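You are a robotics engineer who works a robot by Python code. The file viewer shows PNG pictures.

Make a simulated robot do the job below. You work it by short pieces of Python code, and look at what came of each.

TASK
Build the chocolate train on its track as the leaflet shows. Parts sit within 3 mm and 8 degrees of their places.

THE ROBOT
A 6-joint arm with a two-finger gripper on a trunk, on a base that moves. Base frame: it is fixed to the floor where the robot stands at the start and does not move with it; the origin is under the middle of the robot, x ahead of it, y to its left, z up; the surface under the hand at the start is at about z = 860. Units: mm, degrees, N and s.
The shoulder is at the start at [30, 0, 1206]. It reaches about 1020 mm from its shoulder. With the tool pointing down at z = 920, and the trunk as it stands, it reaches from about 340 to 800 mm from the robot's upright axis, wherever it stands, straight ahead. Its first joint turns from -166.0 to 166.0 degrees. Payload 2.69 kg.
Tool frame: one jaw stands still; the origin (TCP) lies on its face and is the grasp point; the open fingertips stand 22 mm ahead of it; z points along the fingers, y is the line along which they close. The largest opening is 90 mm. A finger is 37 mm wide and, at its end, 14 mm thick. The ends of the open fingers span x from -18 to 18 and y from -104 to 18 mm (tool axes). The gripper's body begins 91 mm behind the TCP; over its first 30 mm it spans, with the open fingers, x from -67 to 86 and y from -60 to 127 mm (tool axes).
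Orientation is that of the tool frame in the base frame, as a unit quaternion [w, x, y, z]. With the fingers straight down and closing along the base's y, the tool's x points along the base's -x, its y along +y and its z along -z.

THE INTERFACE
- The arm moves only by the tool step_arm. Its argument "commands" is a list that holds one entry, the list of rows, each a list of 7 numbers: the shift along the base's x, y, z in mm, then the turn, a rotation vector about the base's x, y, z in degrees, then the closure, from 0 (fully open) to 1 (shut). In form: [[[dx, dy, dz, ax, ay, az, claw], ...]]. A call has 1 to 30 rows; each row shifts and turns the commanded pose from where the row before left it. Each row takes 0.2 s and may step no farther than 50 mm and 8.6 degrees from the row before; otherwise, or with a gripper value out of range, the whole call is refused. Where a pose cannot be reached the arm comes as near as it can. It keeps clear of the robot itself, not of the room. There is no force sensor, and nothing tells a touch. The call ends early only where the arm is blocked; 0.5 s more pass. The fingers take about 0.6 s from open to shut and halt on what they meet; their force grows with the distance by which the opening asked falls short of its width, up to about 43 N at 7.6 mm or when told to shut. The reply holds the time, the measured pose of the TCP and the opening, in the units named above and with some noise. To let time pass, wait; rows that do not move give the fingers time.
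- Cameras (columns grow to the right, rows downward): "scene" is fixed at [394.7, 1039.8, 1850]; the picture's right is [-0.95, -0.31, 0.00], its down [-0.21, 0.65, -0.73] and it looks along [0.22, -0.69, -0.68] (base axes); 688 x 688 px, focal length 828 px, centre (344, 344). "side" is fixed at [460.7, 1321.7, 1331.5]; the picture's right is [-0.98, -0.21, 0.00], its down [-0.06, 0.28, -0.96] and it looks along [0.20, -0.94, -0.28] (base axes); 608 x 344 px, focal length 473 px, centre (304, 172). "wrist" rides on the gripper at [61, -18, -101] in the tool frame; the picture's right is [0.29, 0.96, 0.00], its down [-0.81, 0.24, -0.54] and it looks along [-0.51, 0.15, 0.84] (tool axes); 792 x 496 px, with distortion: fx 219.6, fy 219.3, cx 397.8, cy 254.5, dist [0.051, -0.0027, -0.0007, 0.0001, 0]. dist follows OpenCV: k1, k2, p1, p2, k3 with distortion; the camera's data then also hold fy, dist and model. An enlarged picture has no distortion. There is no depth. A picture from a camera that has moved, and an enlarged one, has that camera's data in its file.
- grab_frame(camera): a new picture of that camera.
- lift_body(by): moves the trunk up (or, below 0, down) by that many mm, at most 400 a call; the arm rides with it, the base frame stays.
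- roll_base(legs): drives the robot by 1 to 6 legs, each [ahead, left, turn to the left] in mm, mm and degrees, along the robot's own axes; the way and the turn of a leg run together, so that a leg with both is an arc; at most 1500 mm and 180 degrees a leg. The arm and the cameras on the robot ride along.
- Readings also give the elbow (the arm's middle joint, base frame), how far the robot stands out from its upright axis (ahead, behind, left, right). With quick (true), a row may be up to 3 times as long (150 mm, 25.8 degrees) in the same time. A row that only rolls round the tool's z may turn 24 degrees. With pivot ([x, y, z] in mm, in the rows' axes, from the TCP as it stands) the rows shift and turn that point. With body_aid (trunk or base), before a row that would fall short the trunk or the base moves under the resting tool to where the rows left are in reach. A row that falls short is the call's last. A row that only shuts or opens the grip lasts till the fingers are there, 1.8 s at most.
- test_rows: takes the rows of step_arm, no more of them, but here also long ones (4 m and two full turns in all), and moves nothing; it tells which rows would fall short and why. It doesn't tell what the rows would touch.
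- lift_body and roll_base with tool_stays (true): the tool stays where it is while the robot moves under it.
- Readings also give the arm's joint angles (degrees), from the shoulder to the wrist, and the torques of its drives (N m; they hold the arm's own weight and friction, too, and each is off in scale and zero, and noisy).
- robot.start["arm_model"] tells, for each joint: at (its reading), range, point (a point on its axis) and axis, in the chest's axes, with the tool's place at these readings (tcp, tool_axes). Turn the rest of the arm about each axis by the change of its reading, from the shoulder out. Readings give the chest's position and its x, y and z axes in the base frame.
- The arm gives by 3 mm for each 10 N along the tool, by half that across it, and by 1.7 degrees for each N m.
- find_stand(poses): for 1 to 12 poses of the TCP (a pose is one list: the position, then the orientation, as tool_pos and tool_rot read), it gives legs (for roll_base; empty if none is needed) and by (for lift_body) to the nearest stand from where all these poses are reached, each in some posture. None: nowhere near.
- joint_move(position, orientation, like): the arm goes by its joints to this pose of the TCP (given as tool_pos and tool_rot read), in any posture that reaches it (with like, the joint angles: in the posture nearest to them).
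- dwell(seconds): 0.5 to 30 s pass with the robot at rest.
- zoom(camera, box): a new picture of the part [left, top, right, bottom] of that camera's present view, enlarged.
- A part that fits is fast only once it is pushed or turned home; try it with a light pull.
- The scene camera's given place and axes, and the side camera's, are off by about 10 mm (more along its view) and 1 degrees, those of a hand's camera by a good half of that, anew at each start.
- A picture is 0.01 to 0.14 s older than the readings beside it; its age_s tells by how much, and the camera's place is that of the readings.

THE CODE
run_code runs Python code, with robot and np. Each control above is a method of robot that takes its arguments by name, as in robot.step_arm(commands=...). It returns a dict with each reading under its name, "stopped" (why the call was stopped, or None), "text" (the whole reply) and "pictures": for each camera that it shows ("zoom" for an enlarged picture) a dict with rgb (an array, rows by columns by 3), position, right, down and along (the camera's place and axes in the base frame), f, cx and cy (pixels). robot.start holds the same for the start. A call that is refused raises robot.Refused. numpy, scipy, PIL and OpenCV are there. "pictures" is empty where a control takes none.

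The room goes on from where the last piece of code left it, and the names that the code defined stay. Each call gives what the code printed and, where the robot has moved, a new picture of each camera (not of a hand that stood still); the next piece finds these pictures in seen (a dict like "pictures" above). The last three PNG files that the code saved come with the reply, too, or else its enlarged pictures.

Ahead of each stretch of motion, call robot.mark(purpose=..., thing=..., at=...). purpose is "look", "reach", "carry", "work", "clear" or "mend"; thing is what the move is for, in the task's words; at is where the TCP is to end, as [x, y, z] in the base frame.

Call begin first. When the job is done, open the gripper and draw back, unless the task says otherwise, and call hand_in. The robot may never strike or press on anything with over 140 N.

Request:
begin()

```text
The code runs in /workdir/runs/start0.
clock: 0.0
tool_pos: [526.4, 67.3, 1131.8]
tool_rot: [-0.001, 0.0, 1.0, 0.0]
grip_width: 90.1
joint angles: [-7.7, 20.5, 0.0, 107.7, 0.0, 51.7, 7.8]
joint torques: [1.65, -22.23, 0.59, -10.06, 0.08, 0.11, -0.17]
elbow: [208.9, 22.2, 1572.6]
trunk travel left (down, up): [-275.0, 265.0]
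robot x, y, heading: [-1.5, -1.8, -0.1]
stands out: [605.0, 270.0, 270.0, 270.0]
chest position: [2.9, 0.8, 1205.7]
chest axes: [[1.0, 0.0, -0.0027], [0.0, 1.0, -0.0003], [0.0027, 0.0003, 1.0]]
at 0 s; pictures: scene, wrist, side
```

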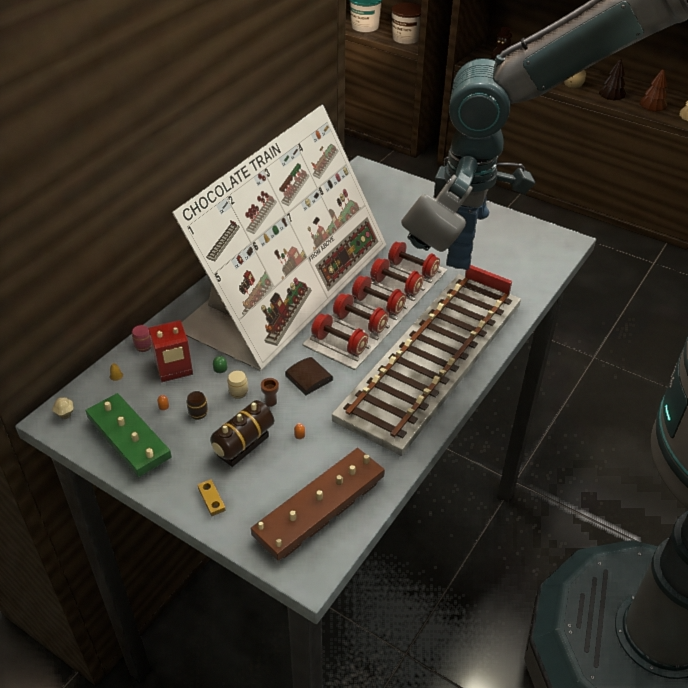

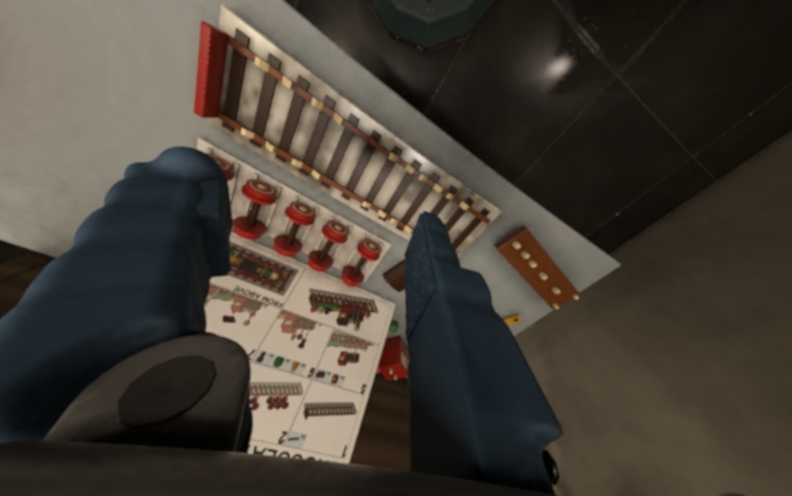

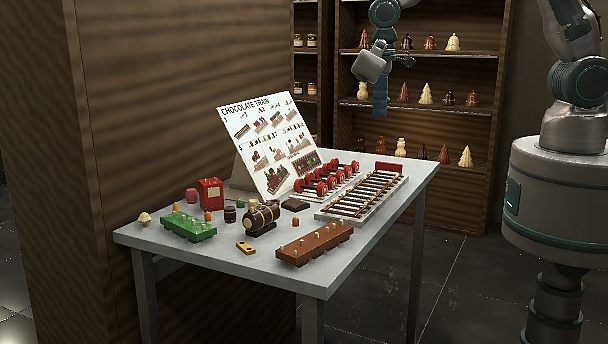

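```python
from PIL import Image
print(robot.start.keys())
print(robot.start["arm_model"])
def Z(cam,box,name):
    r=robot.zoom(camera=cam,box=box)
    p=r['pictures']['zoom']
    Image.fromarray(p['rgb']).save(name+'.png')
    return p
p=Z('scene',[165,95,405,375],'a')
print({k:v for k,v in p.items() if k!='rgb'},p['rgb'].shape)
p=Z('wrist',[190,230,420,470],'b')
print({k:v for k,v in p.items() if k!='rgb'},p['rgb'].shape)
p=Z('side',[205,85,335,205],'c')
print({k:v for k,v in p.items() if k!='rgb'},p['rgb'].shape)
```

```text
dict_keys(['stopped', 'text', 'clock', 'tool_pos', 'tool_rot', 'grip_width', 'joint angles', 'joint torques', 'elbow', 'trunk travel left (down, up)', 'robot x, y, heading', 'stands out', 'chest position', 'chest axes', 'pictures', 'arm_model'])
{'at': [-7.75, 20.53, 0.0, 107.7, -0.03, 51.67, 7.76], 'range': [[-164.0, 164.0], [-84.0, 118.0], [0.0, 0.0], [2.0, 147.0], [-164.0, 164.0], [-115.0, 115.0], [-172.0, 172.0]], 'point': [[27.2, -0.3, -172.4], [26.7, -0.4, 0.7], [68.7, 5.4, 114.8], [203.3, 23.7, 367.2], [320.9, 39.7, 324.5], [519.5, 66.7, 167.5], [519.8, 66.7, 97.5]], 'axis': [[0.0027, 0.0003, -1.0], [-0.1348, 0.9909, -0.0001], [0.0, 0.0, 0.0], [-0.1348, 0.9909, -0.0001], [0.7801, 0.1061, -0.6166], [-0.1351, 0.9908, -0.0004], [0.0046, 0.0002, -1.0]], 'slides': [False, False, False, False, False, False, False], 'tcp': [520.6, 66.8, -70.5], 'tool_axes': [[-1.0, 0.0, -0.0046], [0.0, 1.0, 0.0002], [0.0046, 0.0002, -1.0]]}
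{'position': array([ 394.7, 1039.8, 1850. ]), 'right': array([-0.9514, -0.308 ,  0.    ]), 'down': array([-0.2107,  0.6507, -0.7295]), 'along': array([ 0.2247, -0.694 , -0.684 ]), 'f': 2035.1, 'cx': 489.0, 'cy': 611.8, 'age_s': 0.098} (688, 688, 3)
{'position': array([ 465.9,   48.8, 1233.4]), 'right': array([-2.885e-01,  9.575e-01, -2.000e-04]), 'down': array([0.8087, 0.2438, 0.5354]), 'along': array([ 0.5127,  0.1543, -0.8446]), 'f': 472.2, 'cx': 586.7, 'cy': 52.6, 'age_s': 0.04} (498, 792, 3)
{'position': array([ 460.7, 1321.7, 1331.5]), 'right': array([-0.9781, -0.2082,  0.    ]), 'down': array([-0.059 ,  0.2772, -0.959 ]), 'along': array([ 0.1997, -0.938 , -0.2835]), 'f': 1354.7, 'cx': 401.5, 'cy': 249.4, 'age_s': 0.059} (344, 608, 3)
at 0 s; pictures: a.png, b.png, c.png
```

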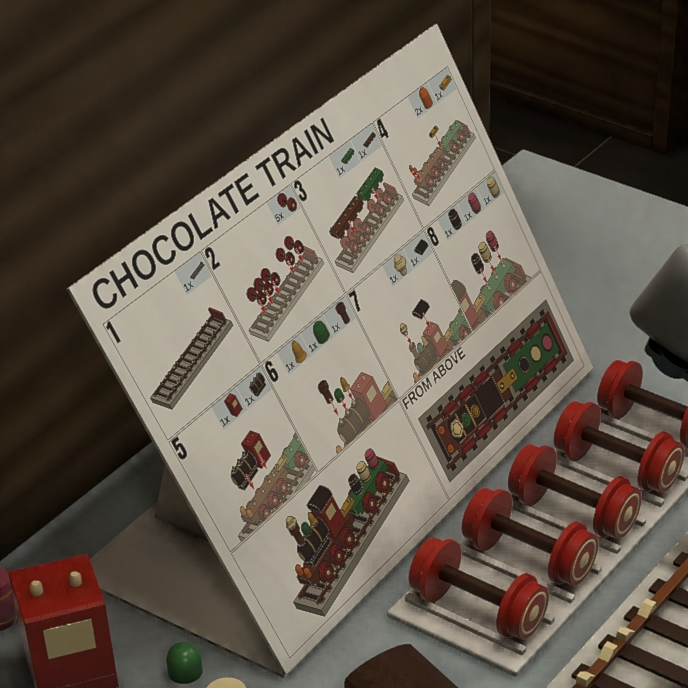

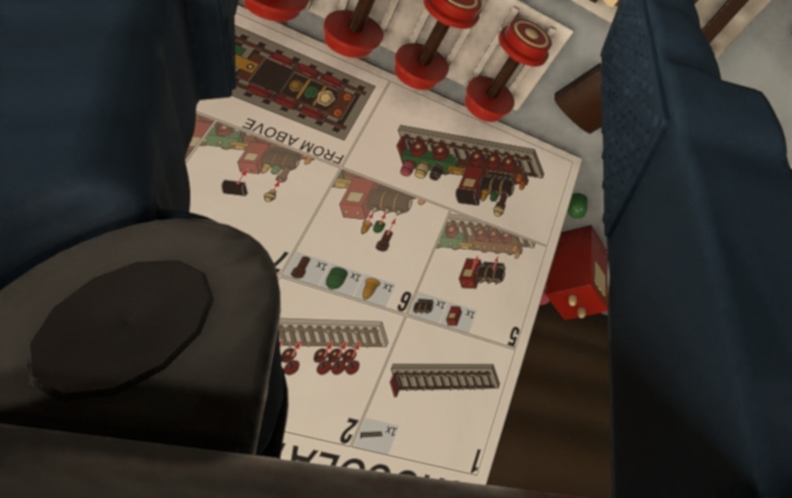

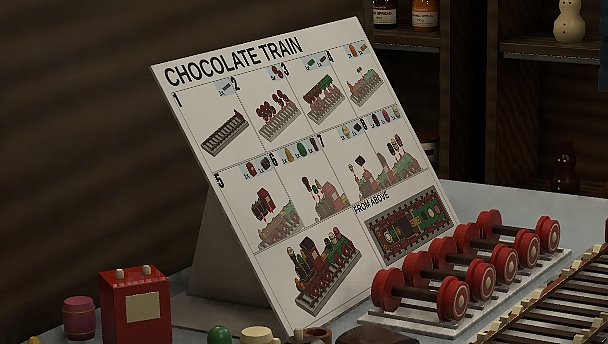

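```python
import cv2
S0=robot.start['pictures']
for k,v in S0.items(): print(k,{a:b for a,b in v.items() if a!='rgb'})
def mosaic(cam,box,scale=6,rep=1):
    base=robot.grab_frame(camera=cam)['pictures'][cam]
    H,W=base['rgb'].shape[:2]
    l,t,r,b=box
    out=np.zeros((int((b-t)*scale),int((r-l)*scale),3),np.float32); wt=np.zeros(out.shape[:2],np.float32)
    tw,th=W/scale,H/scale
    R0=np.array([base['right'],base['down'],base['along']])
    K0=np.array([[base['f']*scale,0,(base['cx']-l)*scale],[0,base['f']*scale,(base['cy']-t)*scale],[0,0,1]])
    nx=int(np.ceil((r-l)/(tw*0.9))); ny=int(np.ceil((b-t)/(th*0.9)))
    for i in range(nx):
        for j in range(ny):
            x0=min(l+i*tw*0.9,W-tw); y0=min(t+j*th*0.9,H-th)
            for _ in range(rep):
                p=robot.zoom(camera=cam,box=[int(x0),int(y0),int(x0+tw),int(y0+th)])['pictures']['zoom']
                R=np.array([p['right'],p['down'],p['along']])
                K=np.array([[p['f'],0,p['cx']],[0,p['f'],p['cy']],[0,0,1]])
                Hm=K0@R0@R.T@np.linalg.inv(K)
                out+=cv2.warpPerspective(p['rgb'].astype(np.float32),Hm,(out.shape[1],out.shape[0]))
                wt+=cv2.warpPerspective(np.ones(p['rgb'].shape[:2],np.float32),Hm,(out.shape[1],out.shape[0]))
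    img=(out/np.maximum(wt,1e-3)[...,None]).clip(0,255).astype(np.uint8)
    return dict(rgb=img,position=base['position'],right=base['right'],down=base['down'],along=base['along'],f=K0[0,0],cx=K0[0,2],cy=K0[1,2])
M0=mosaic('scene',[0,90,620,630],6,1)
Image.fromarray(M0['rgb']).save('/workdir/runs/start0/M0full.jpg',quality=95)
src=np.float32([[173.5,212],[322.5,105.5],[385,245.5],[261.5,367.5]]); src=(src-[0,90])*6
dst=np.float32([[0,0],[1800,0],[1800,1500],[0,1500]])
Hh=cv2.getPerspectiveTransform(src.astype(np.float32),dst)
leaf=cv2.warpPerspective(M0['rgb'],Hh,(1800,1500),flags=cv2.INTER_CUBIC)
Image.fromarray(leaf).save('leaf.png')
```

```text
scene {'position': array([ 394.7, 1039.8, 1850. ]), 'right': array([-0.9514, -0.308 ,  0.    ]), 'down': array([-0.2107,  0.6507, -0.7295]), 'along': array([ 0.2247, -0.694 , -0.684 ]), 'f': 828.2, 'cx': 344.0, 'cy': 344.0, 'age_s': 0.098}
wrist {'position': array([ 465.9,   48.8, 1233.4]), 'right': array([-2.885e-01,  9.575e-01, -2.000e-04]), 'down': array([0.8087, 0.2438, 0.5354]), 'along': array([ 0.5127,  0.1543, -0.8446]), 'f': 219.6, 'cx': 397.8, 'cy': 254.5, 'fy': 219.3, 'dist': array([ 0.051 , -0.0027, -0.0007,  0.0001,  0.    ]), 'model': 'radial', 'age_s': 0.04}
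side {'position': array([ 460.7, 1321.7, 1331.5]), 'right': array([-0.9781, -0.2082,  0.    ]), 'down': array([-0.059 ,  0.2772, -0.959 ]), 'along': array([ 0.1997, -0.938 , -0.2835]), 'f': 472.6, 'cx': 304.0, 'cy': 172.0, 'age_s': 0.059}
at 0 s; pictures: leaf.png
```

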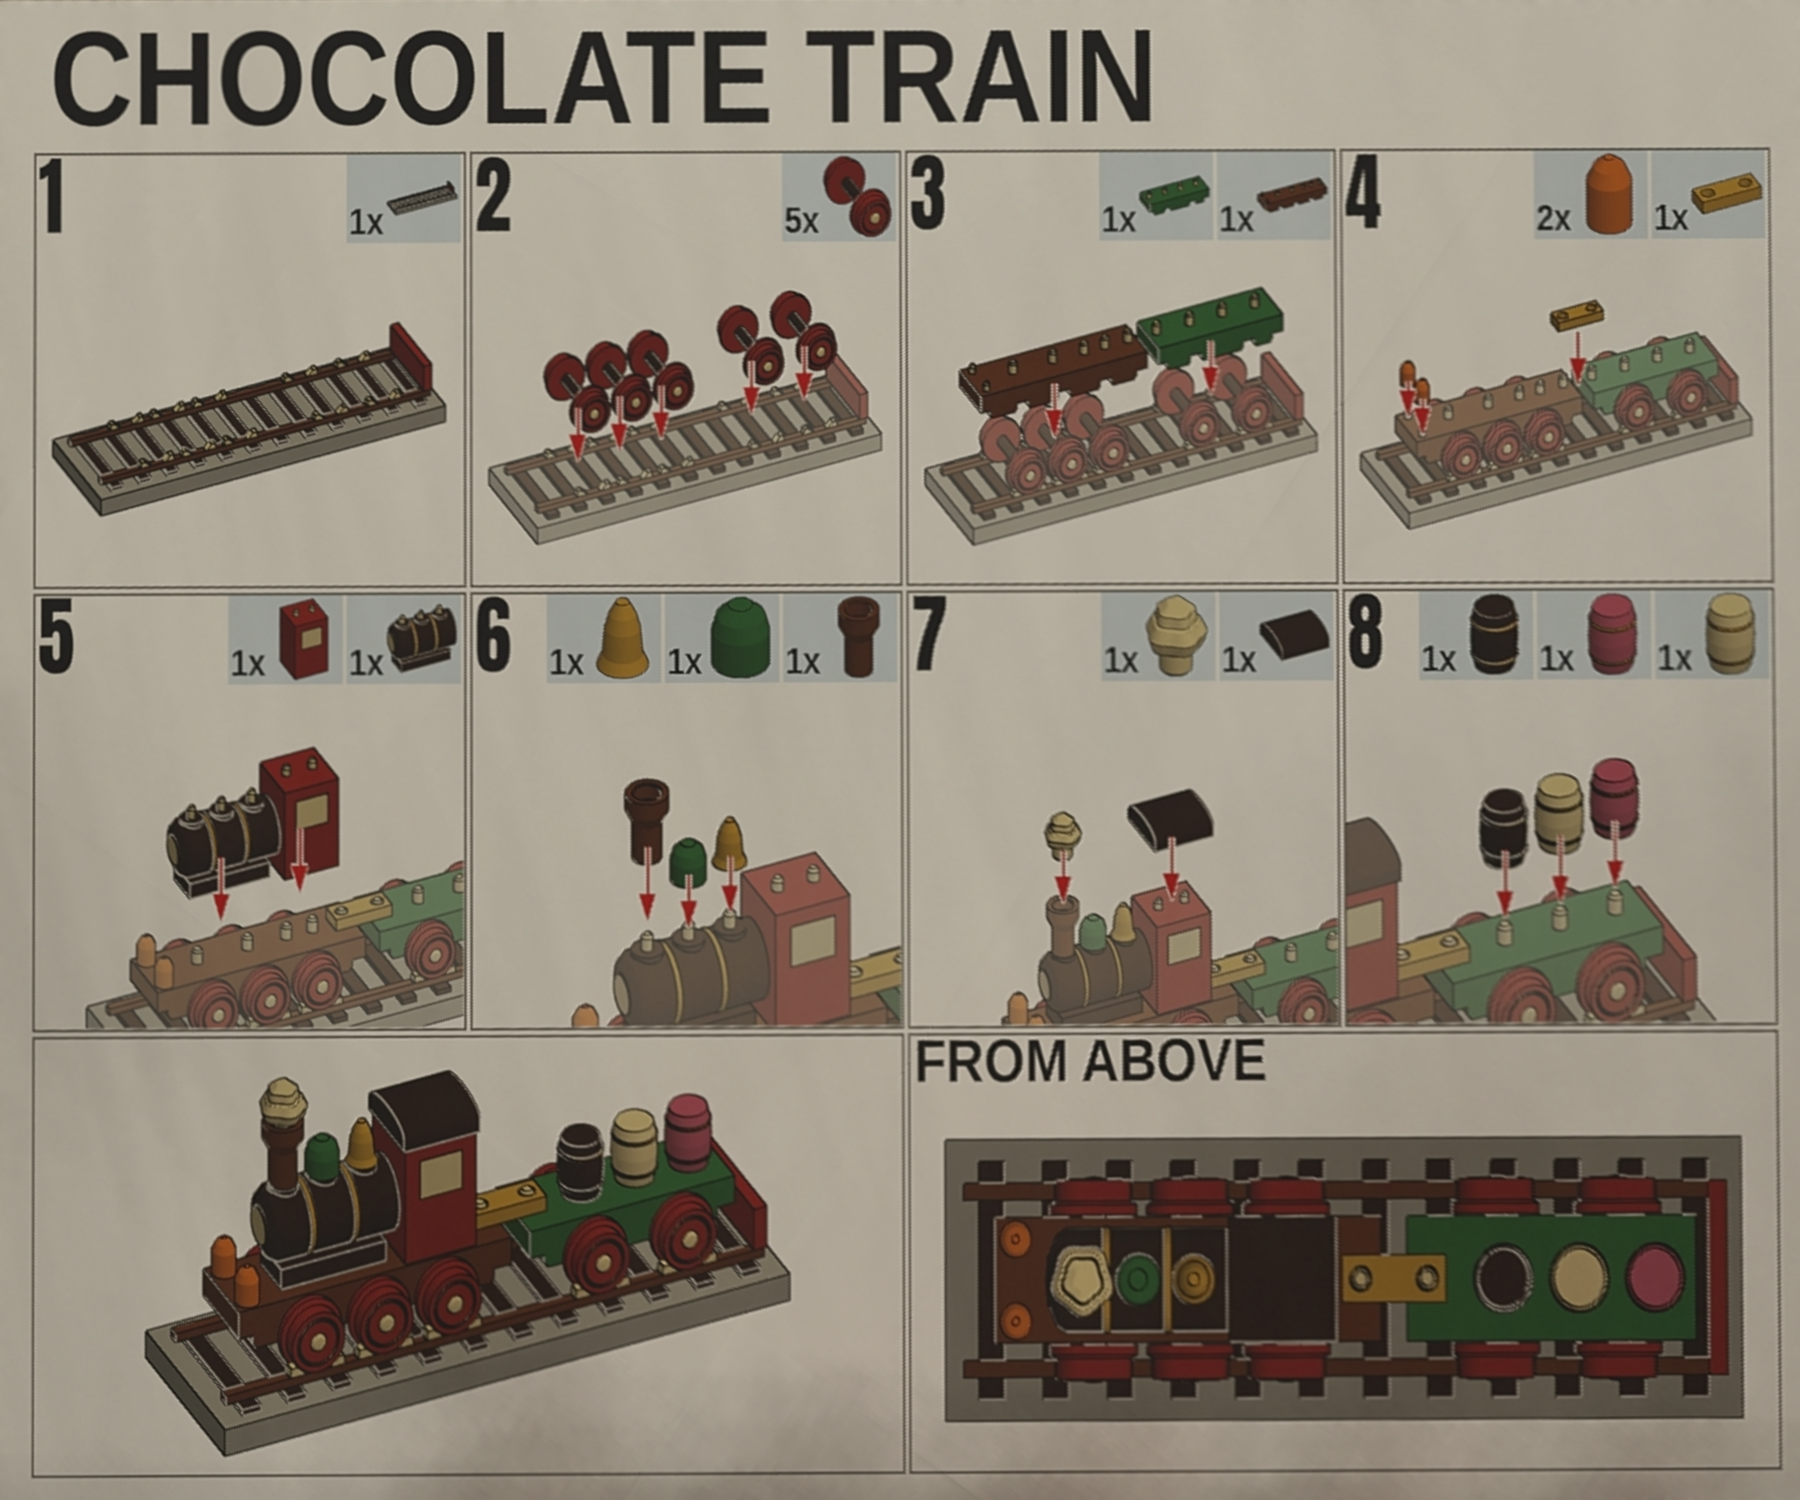

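```python
def crop(M,box,name,off=(0,90),s=6,z=1):
    l,t,r,b=box
    im=M['rgb'][int((t-off[1])*s):int((b-off[1])*s),int((l-off[0])*s):int((r-off[0])*s)]
    if z!=1: im=cv2.resize(im,None,fx=z,fy=z,interpolation=cv2.INTER_CUBIC)
    Image.fromarray(im).save(name+'.png')
crop(M0,[290,225,540,460],'a')
crop(M0,[40,305,340,490],'b')
crop(M0,[180,430,400,575],'c')
```

```text
at 0 s; pictures: a.png, b.png, c.png
```

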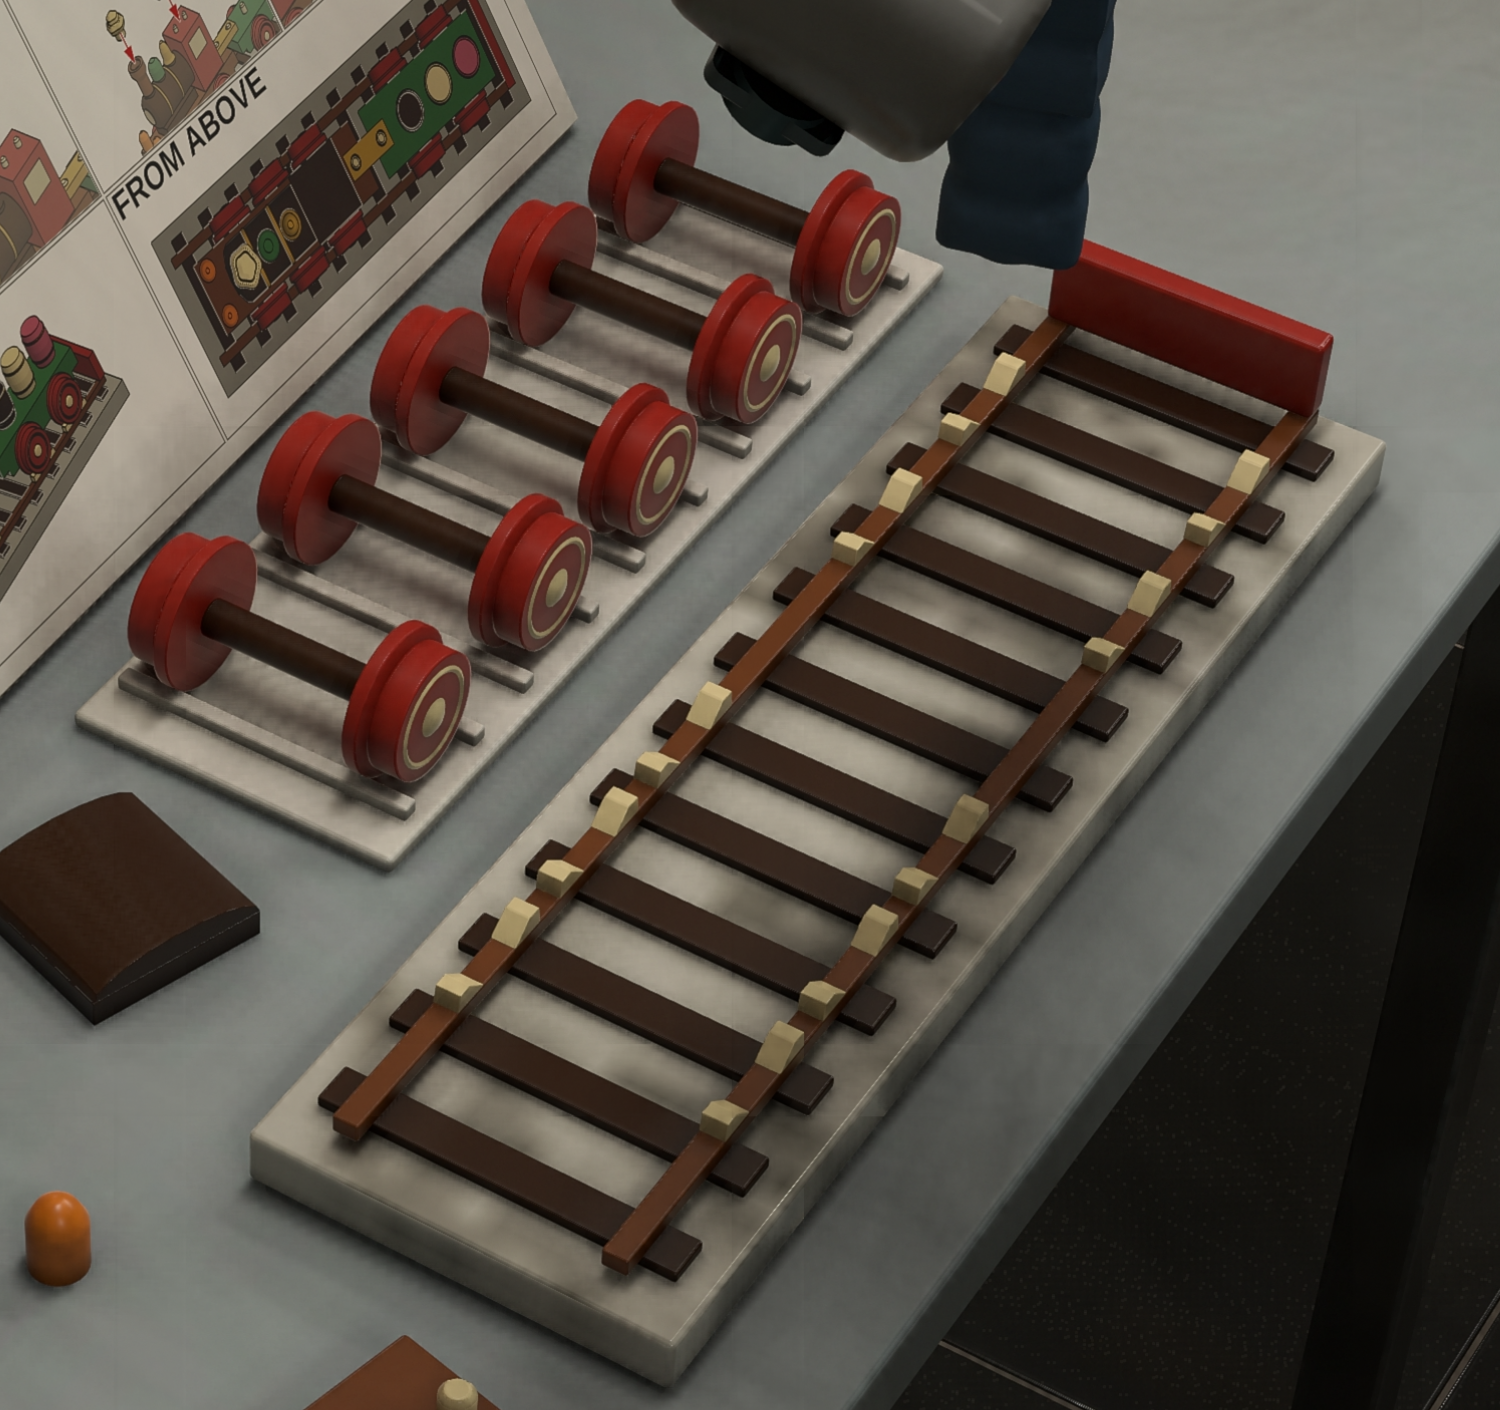

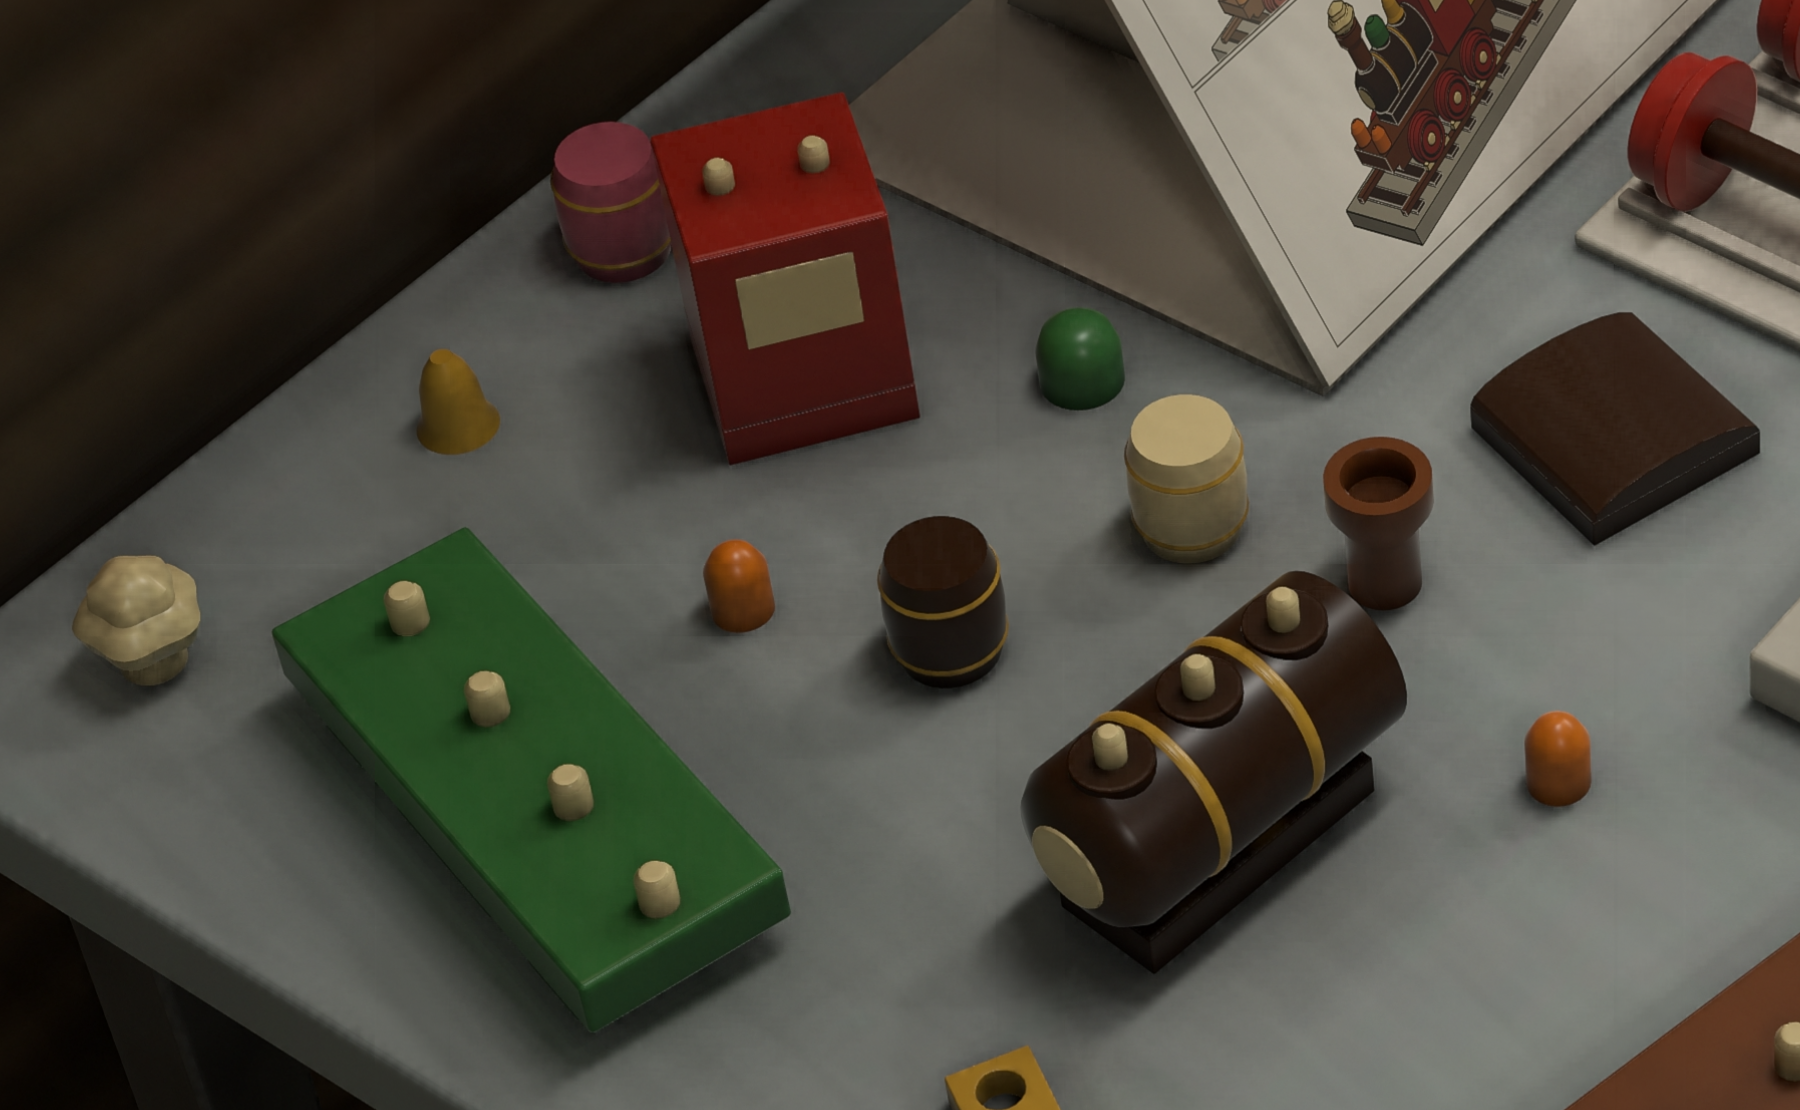

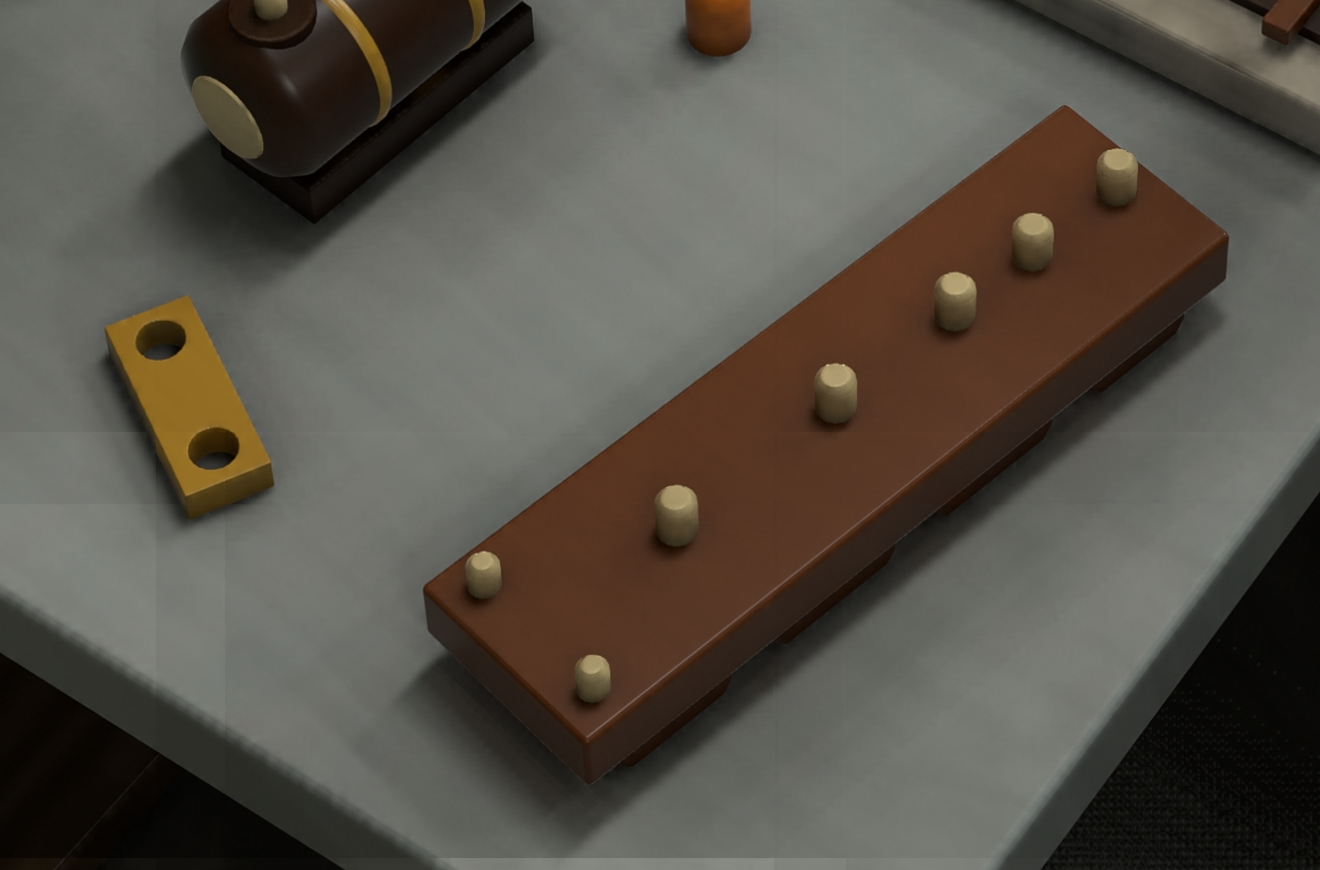

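```python
D0=mosaic('side',[100,0,450,310],6,1)
crop(D0,[120,165,360,280],'a',off=(100,0))
crop(D0,[270,140,430,240],'b',off=(100,0),z=1.5)
crop(D0,[330,0,440,130],'c',off=(100,0))
```

```text
at 0 s; pictures: a.png, b.png, c.png
```

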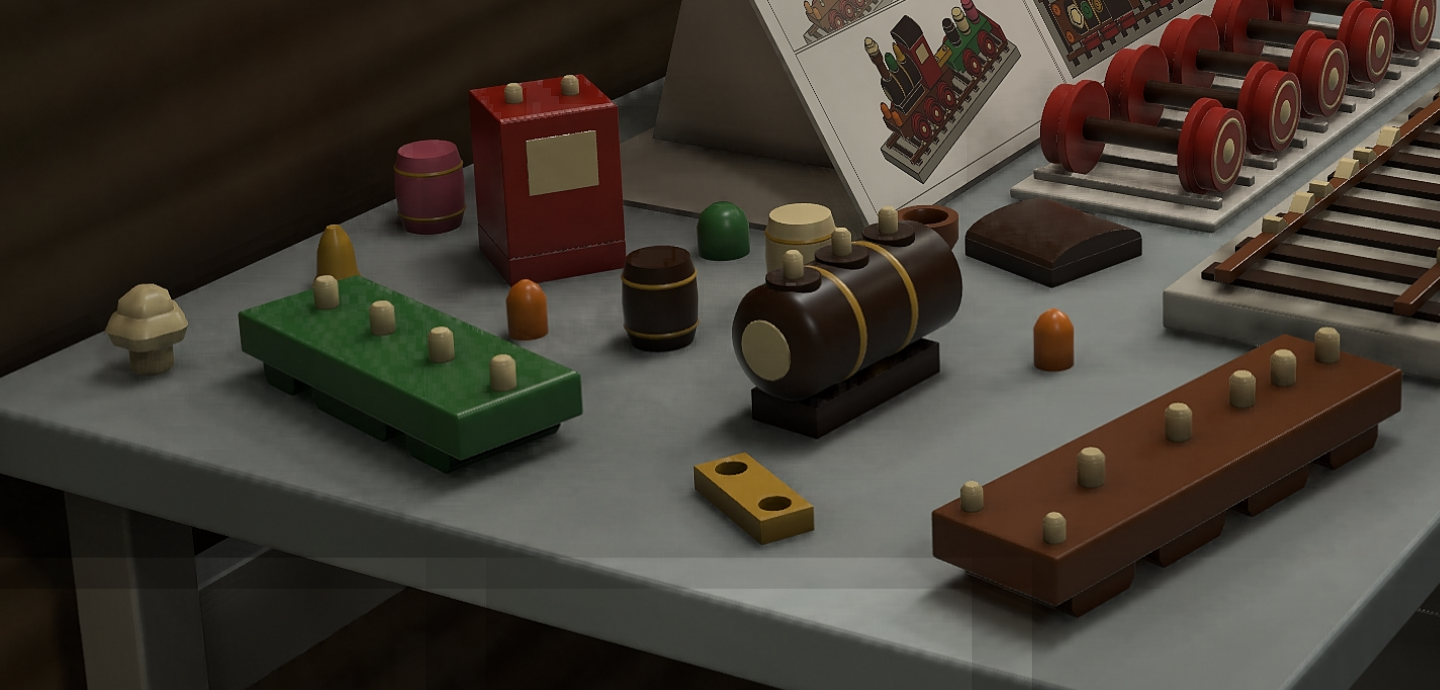

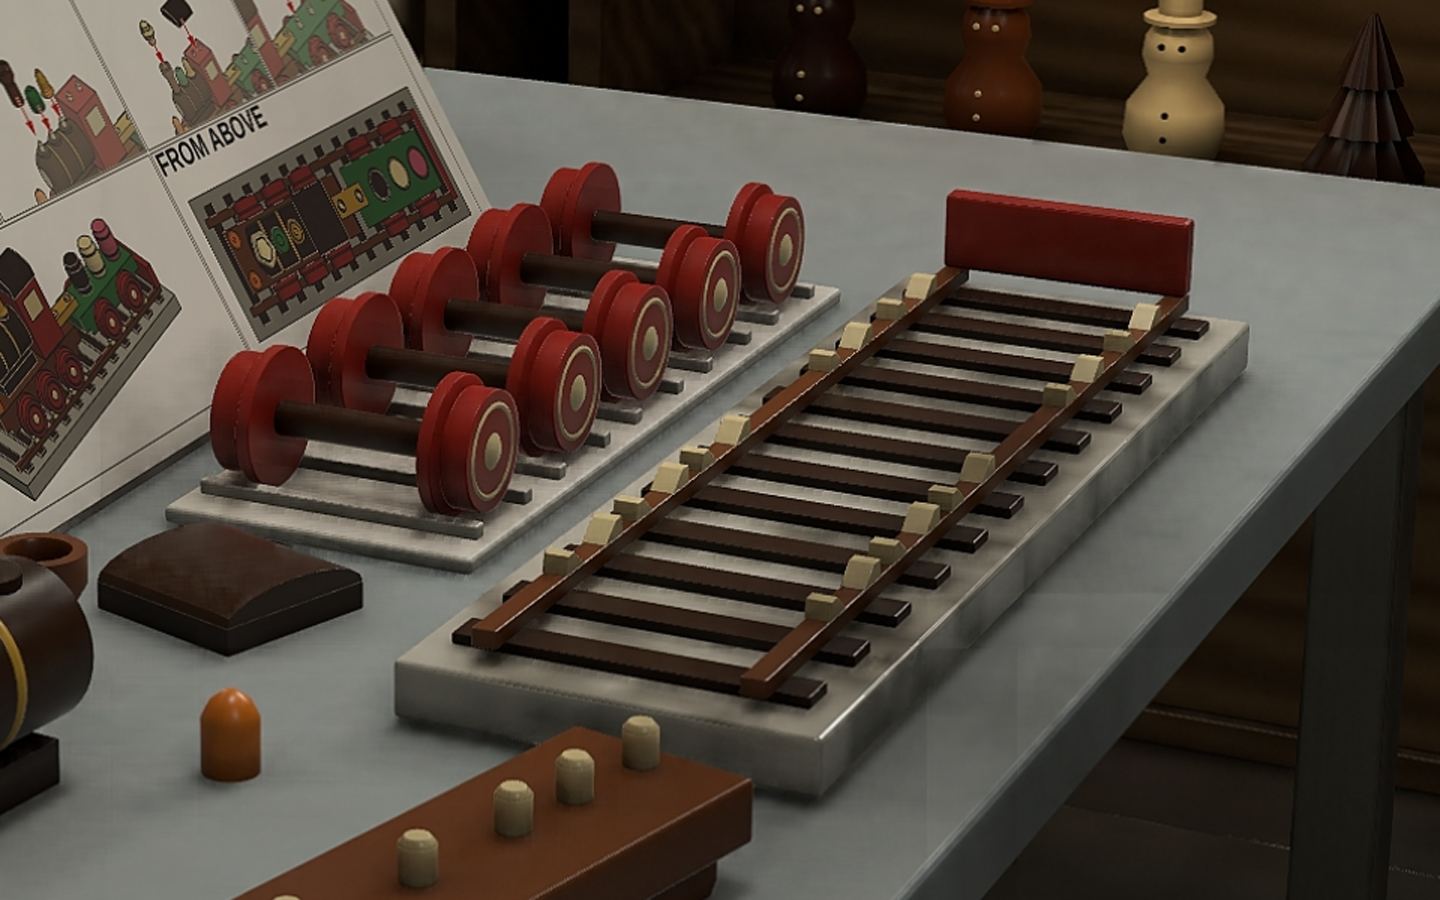

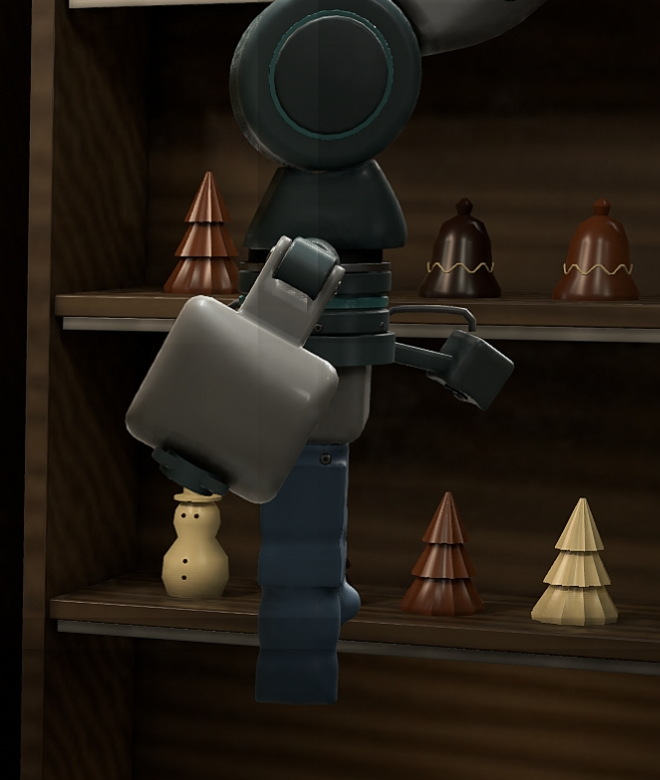

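```python
p=Z('wrist',[180,0,520,300],'a'); print({k:v for k,v in p.items() if k!='rgb'})
def wmosaic(xr,yr,f=1100):
    # undistorted wrist mosaic; xr,yr in normalized coords
    base=robot.grab_frame(camera='wrist')['pictures']['wrist']
    W=int((xr[1]-xr[0])*f);H=int((yr[1]-yr[0])*f)
    K0=np.array([[f,0,-xr[0]*f],[0,f,-yr[0]*f],[0,0,1]])
    out=np.zeros((H,W,3),np.float32); wt=np.zeros((H,W),np.float32)
    R0=np.array([base['right'],base['down'],base['along']])
    def dpx(x,y):
        r2=x*x+y*y; k=1+0.051*r2-0.0027*r2*r2
        return 397.8+219.6*x*k,254.5+219.3*y*k
    sx=792/f*0.85; sy=496/f*0.85
    nx=int(np.ceil((xr[1]-xr[0])/sx)); ny=int(np.ceil((yr[1]-yr[0])/sy))
    for i in range(nx):
        for j in range(ny):
            xa=xr[0]+(xr[1]-xr[0])*i/nx; xb=xr[0]+(xr[1]-xr[0])*(i+1)/nx
            ya=yr[0]+(yr[1]-yr[0])*j/ny; yb=yr[0]+(yr[1]-yr[0])*(j+1)/ny
            P=np.array([dpx(x,y) for x in(xa,xb) for y in (ya,yb)])
            box=[max(0,int(P[:,0].min())-3),max(0,int(P[:,1].min())-3),min(792,int(P[:,0].max())+4),min(496,int(P[:,1].max())+4)]
            if box[2]-box[0]<10 or box[3]-box[1]<10: continue
            p=robot.zoom(camera='wrist',box=box)['pictures']['zoom']
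            K=np.array([[p['f'],0,p['cx']],[0,p['f'],p['cy']],[0,0,1]])
            Hm=K0@np.linalg.inv(K)
            out+=cv2.warpPerspective(p['rgb'].astype(np.float32),Hm,(W,H))
            wt+=cv2.warpPerspective(np.ones(p['rgb'].shape[:2],np.float32),Hm,(W,H))
    img=(out/np.maximum(wt,1e-3)[...,None]).clip(0,255).astype(np.uint8)
    return dict(rgb=img,position=base['position'],right=base['right'],down=base['down'],along=base['along'],f=f,cx=K0[0,2],cy=K0[1,2])
W0=wmosaic((-0.95,1.05),(-1.1,0.45),900)
Image.fromarray(W0['rgb']).save('b.png')
r=robot.grab_frame(camera='wrist'); print(r['text']); print(r.keys())
```

```text
{'position': array([ 465.9,   48.8, 1233.4]), 'right': array([-2.885e-01,  9.575e-01, -2.000e-04]), 'down': array([0.8087, 0.2438, 0.5354]), 'along': array([ 0.5127,  0.1543, -0.8446]), 'f': 383.1, 'cx': 472.9, 'cy': 418.9, 'age_s': 0.04}
taken
dict_keys(['stopped', 'text', 'taken', 'pictures'])
at 0 s; pictures: a.png, b.png
```

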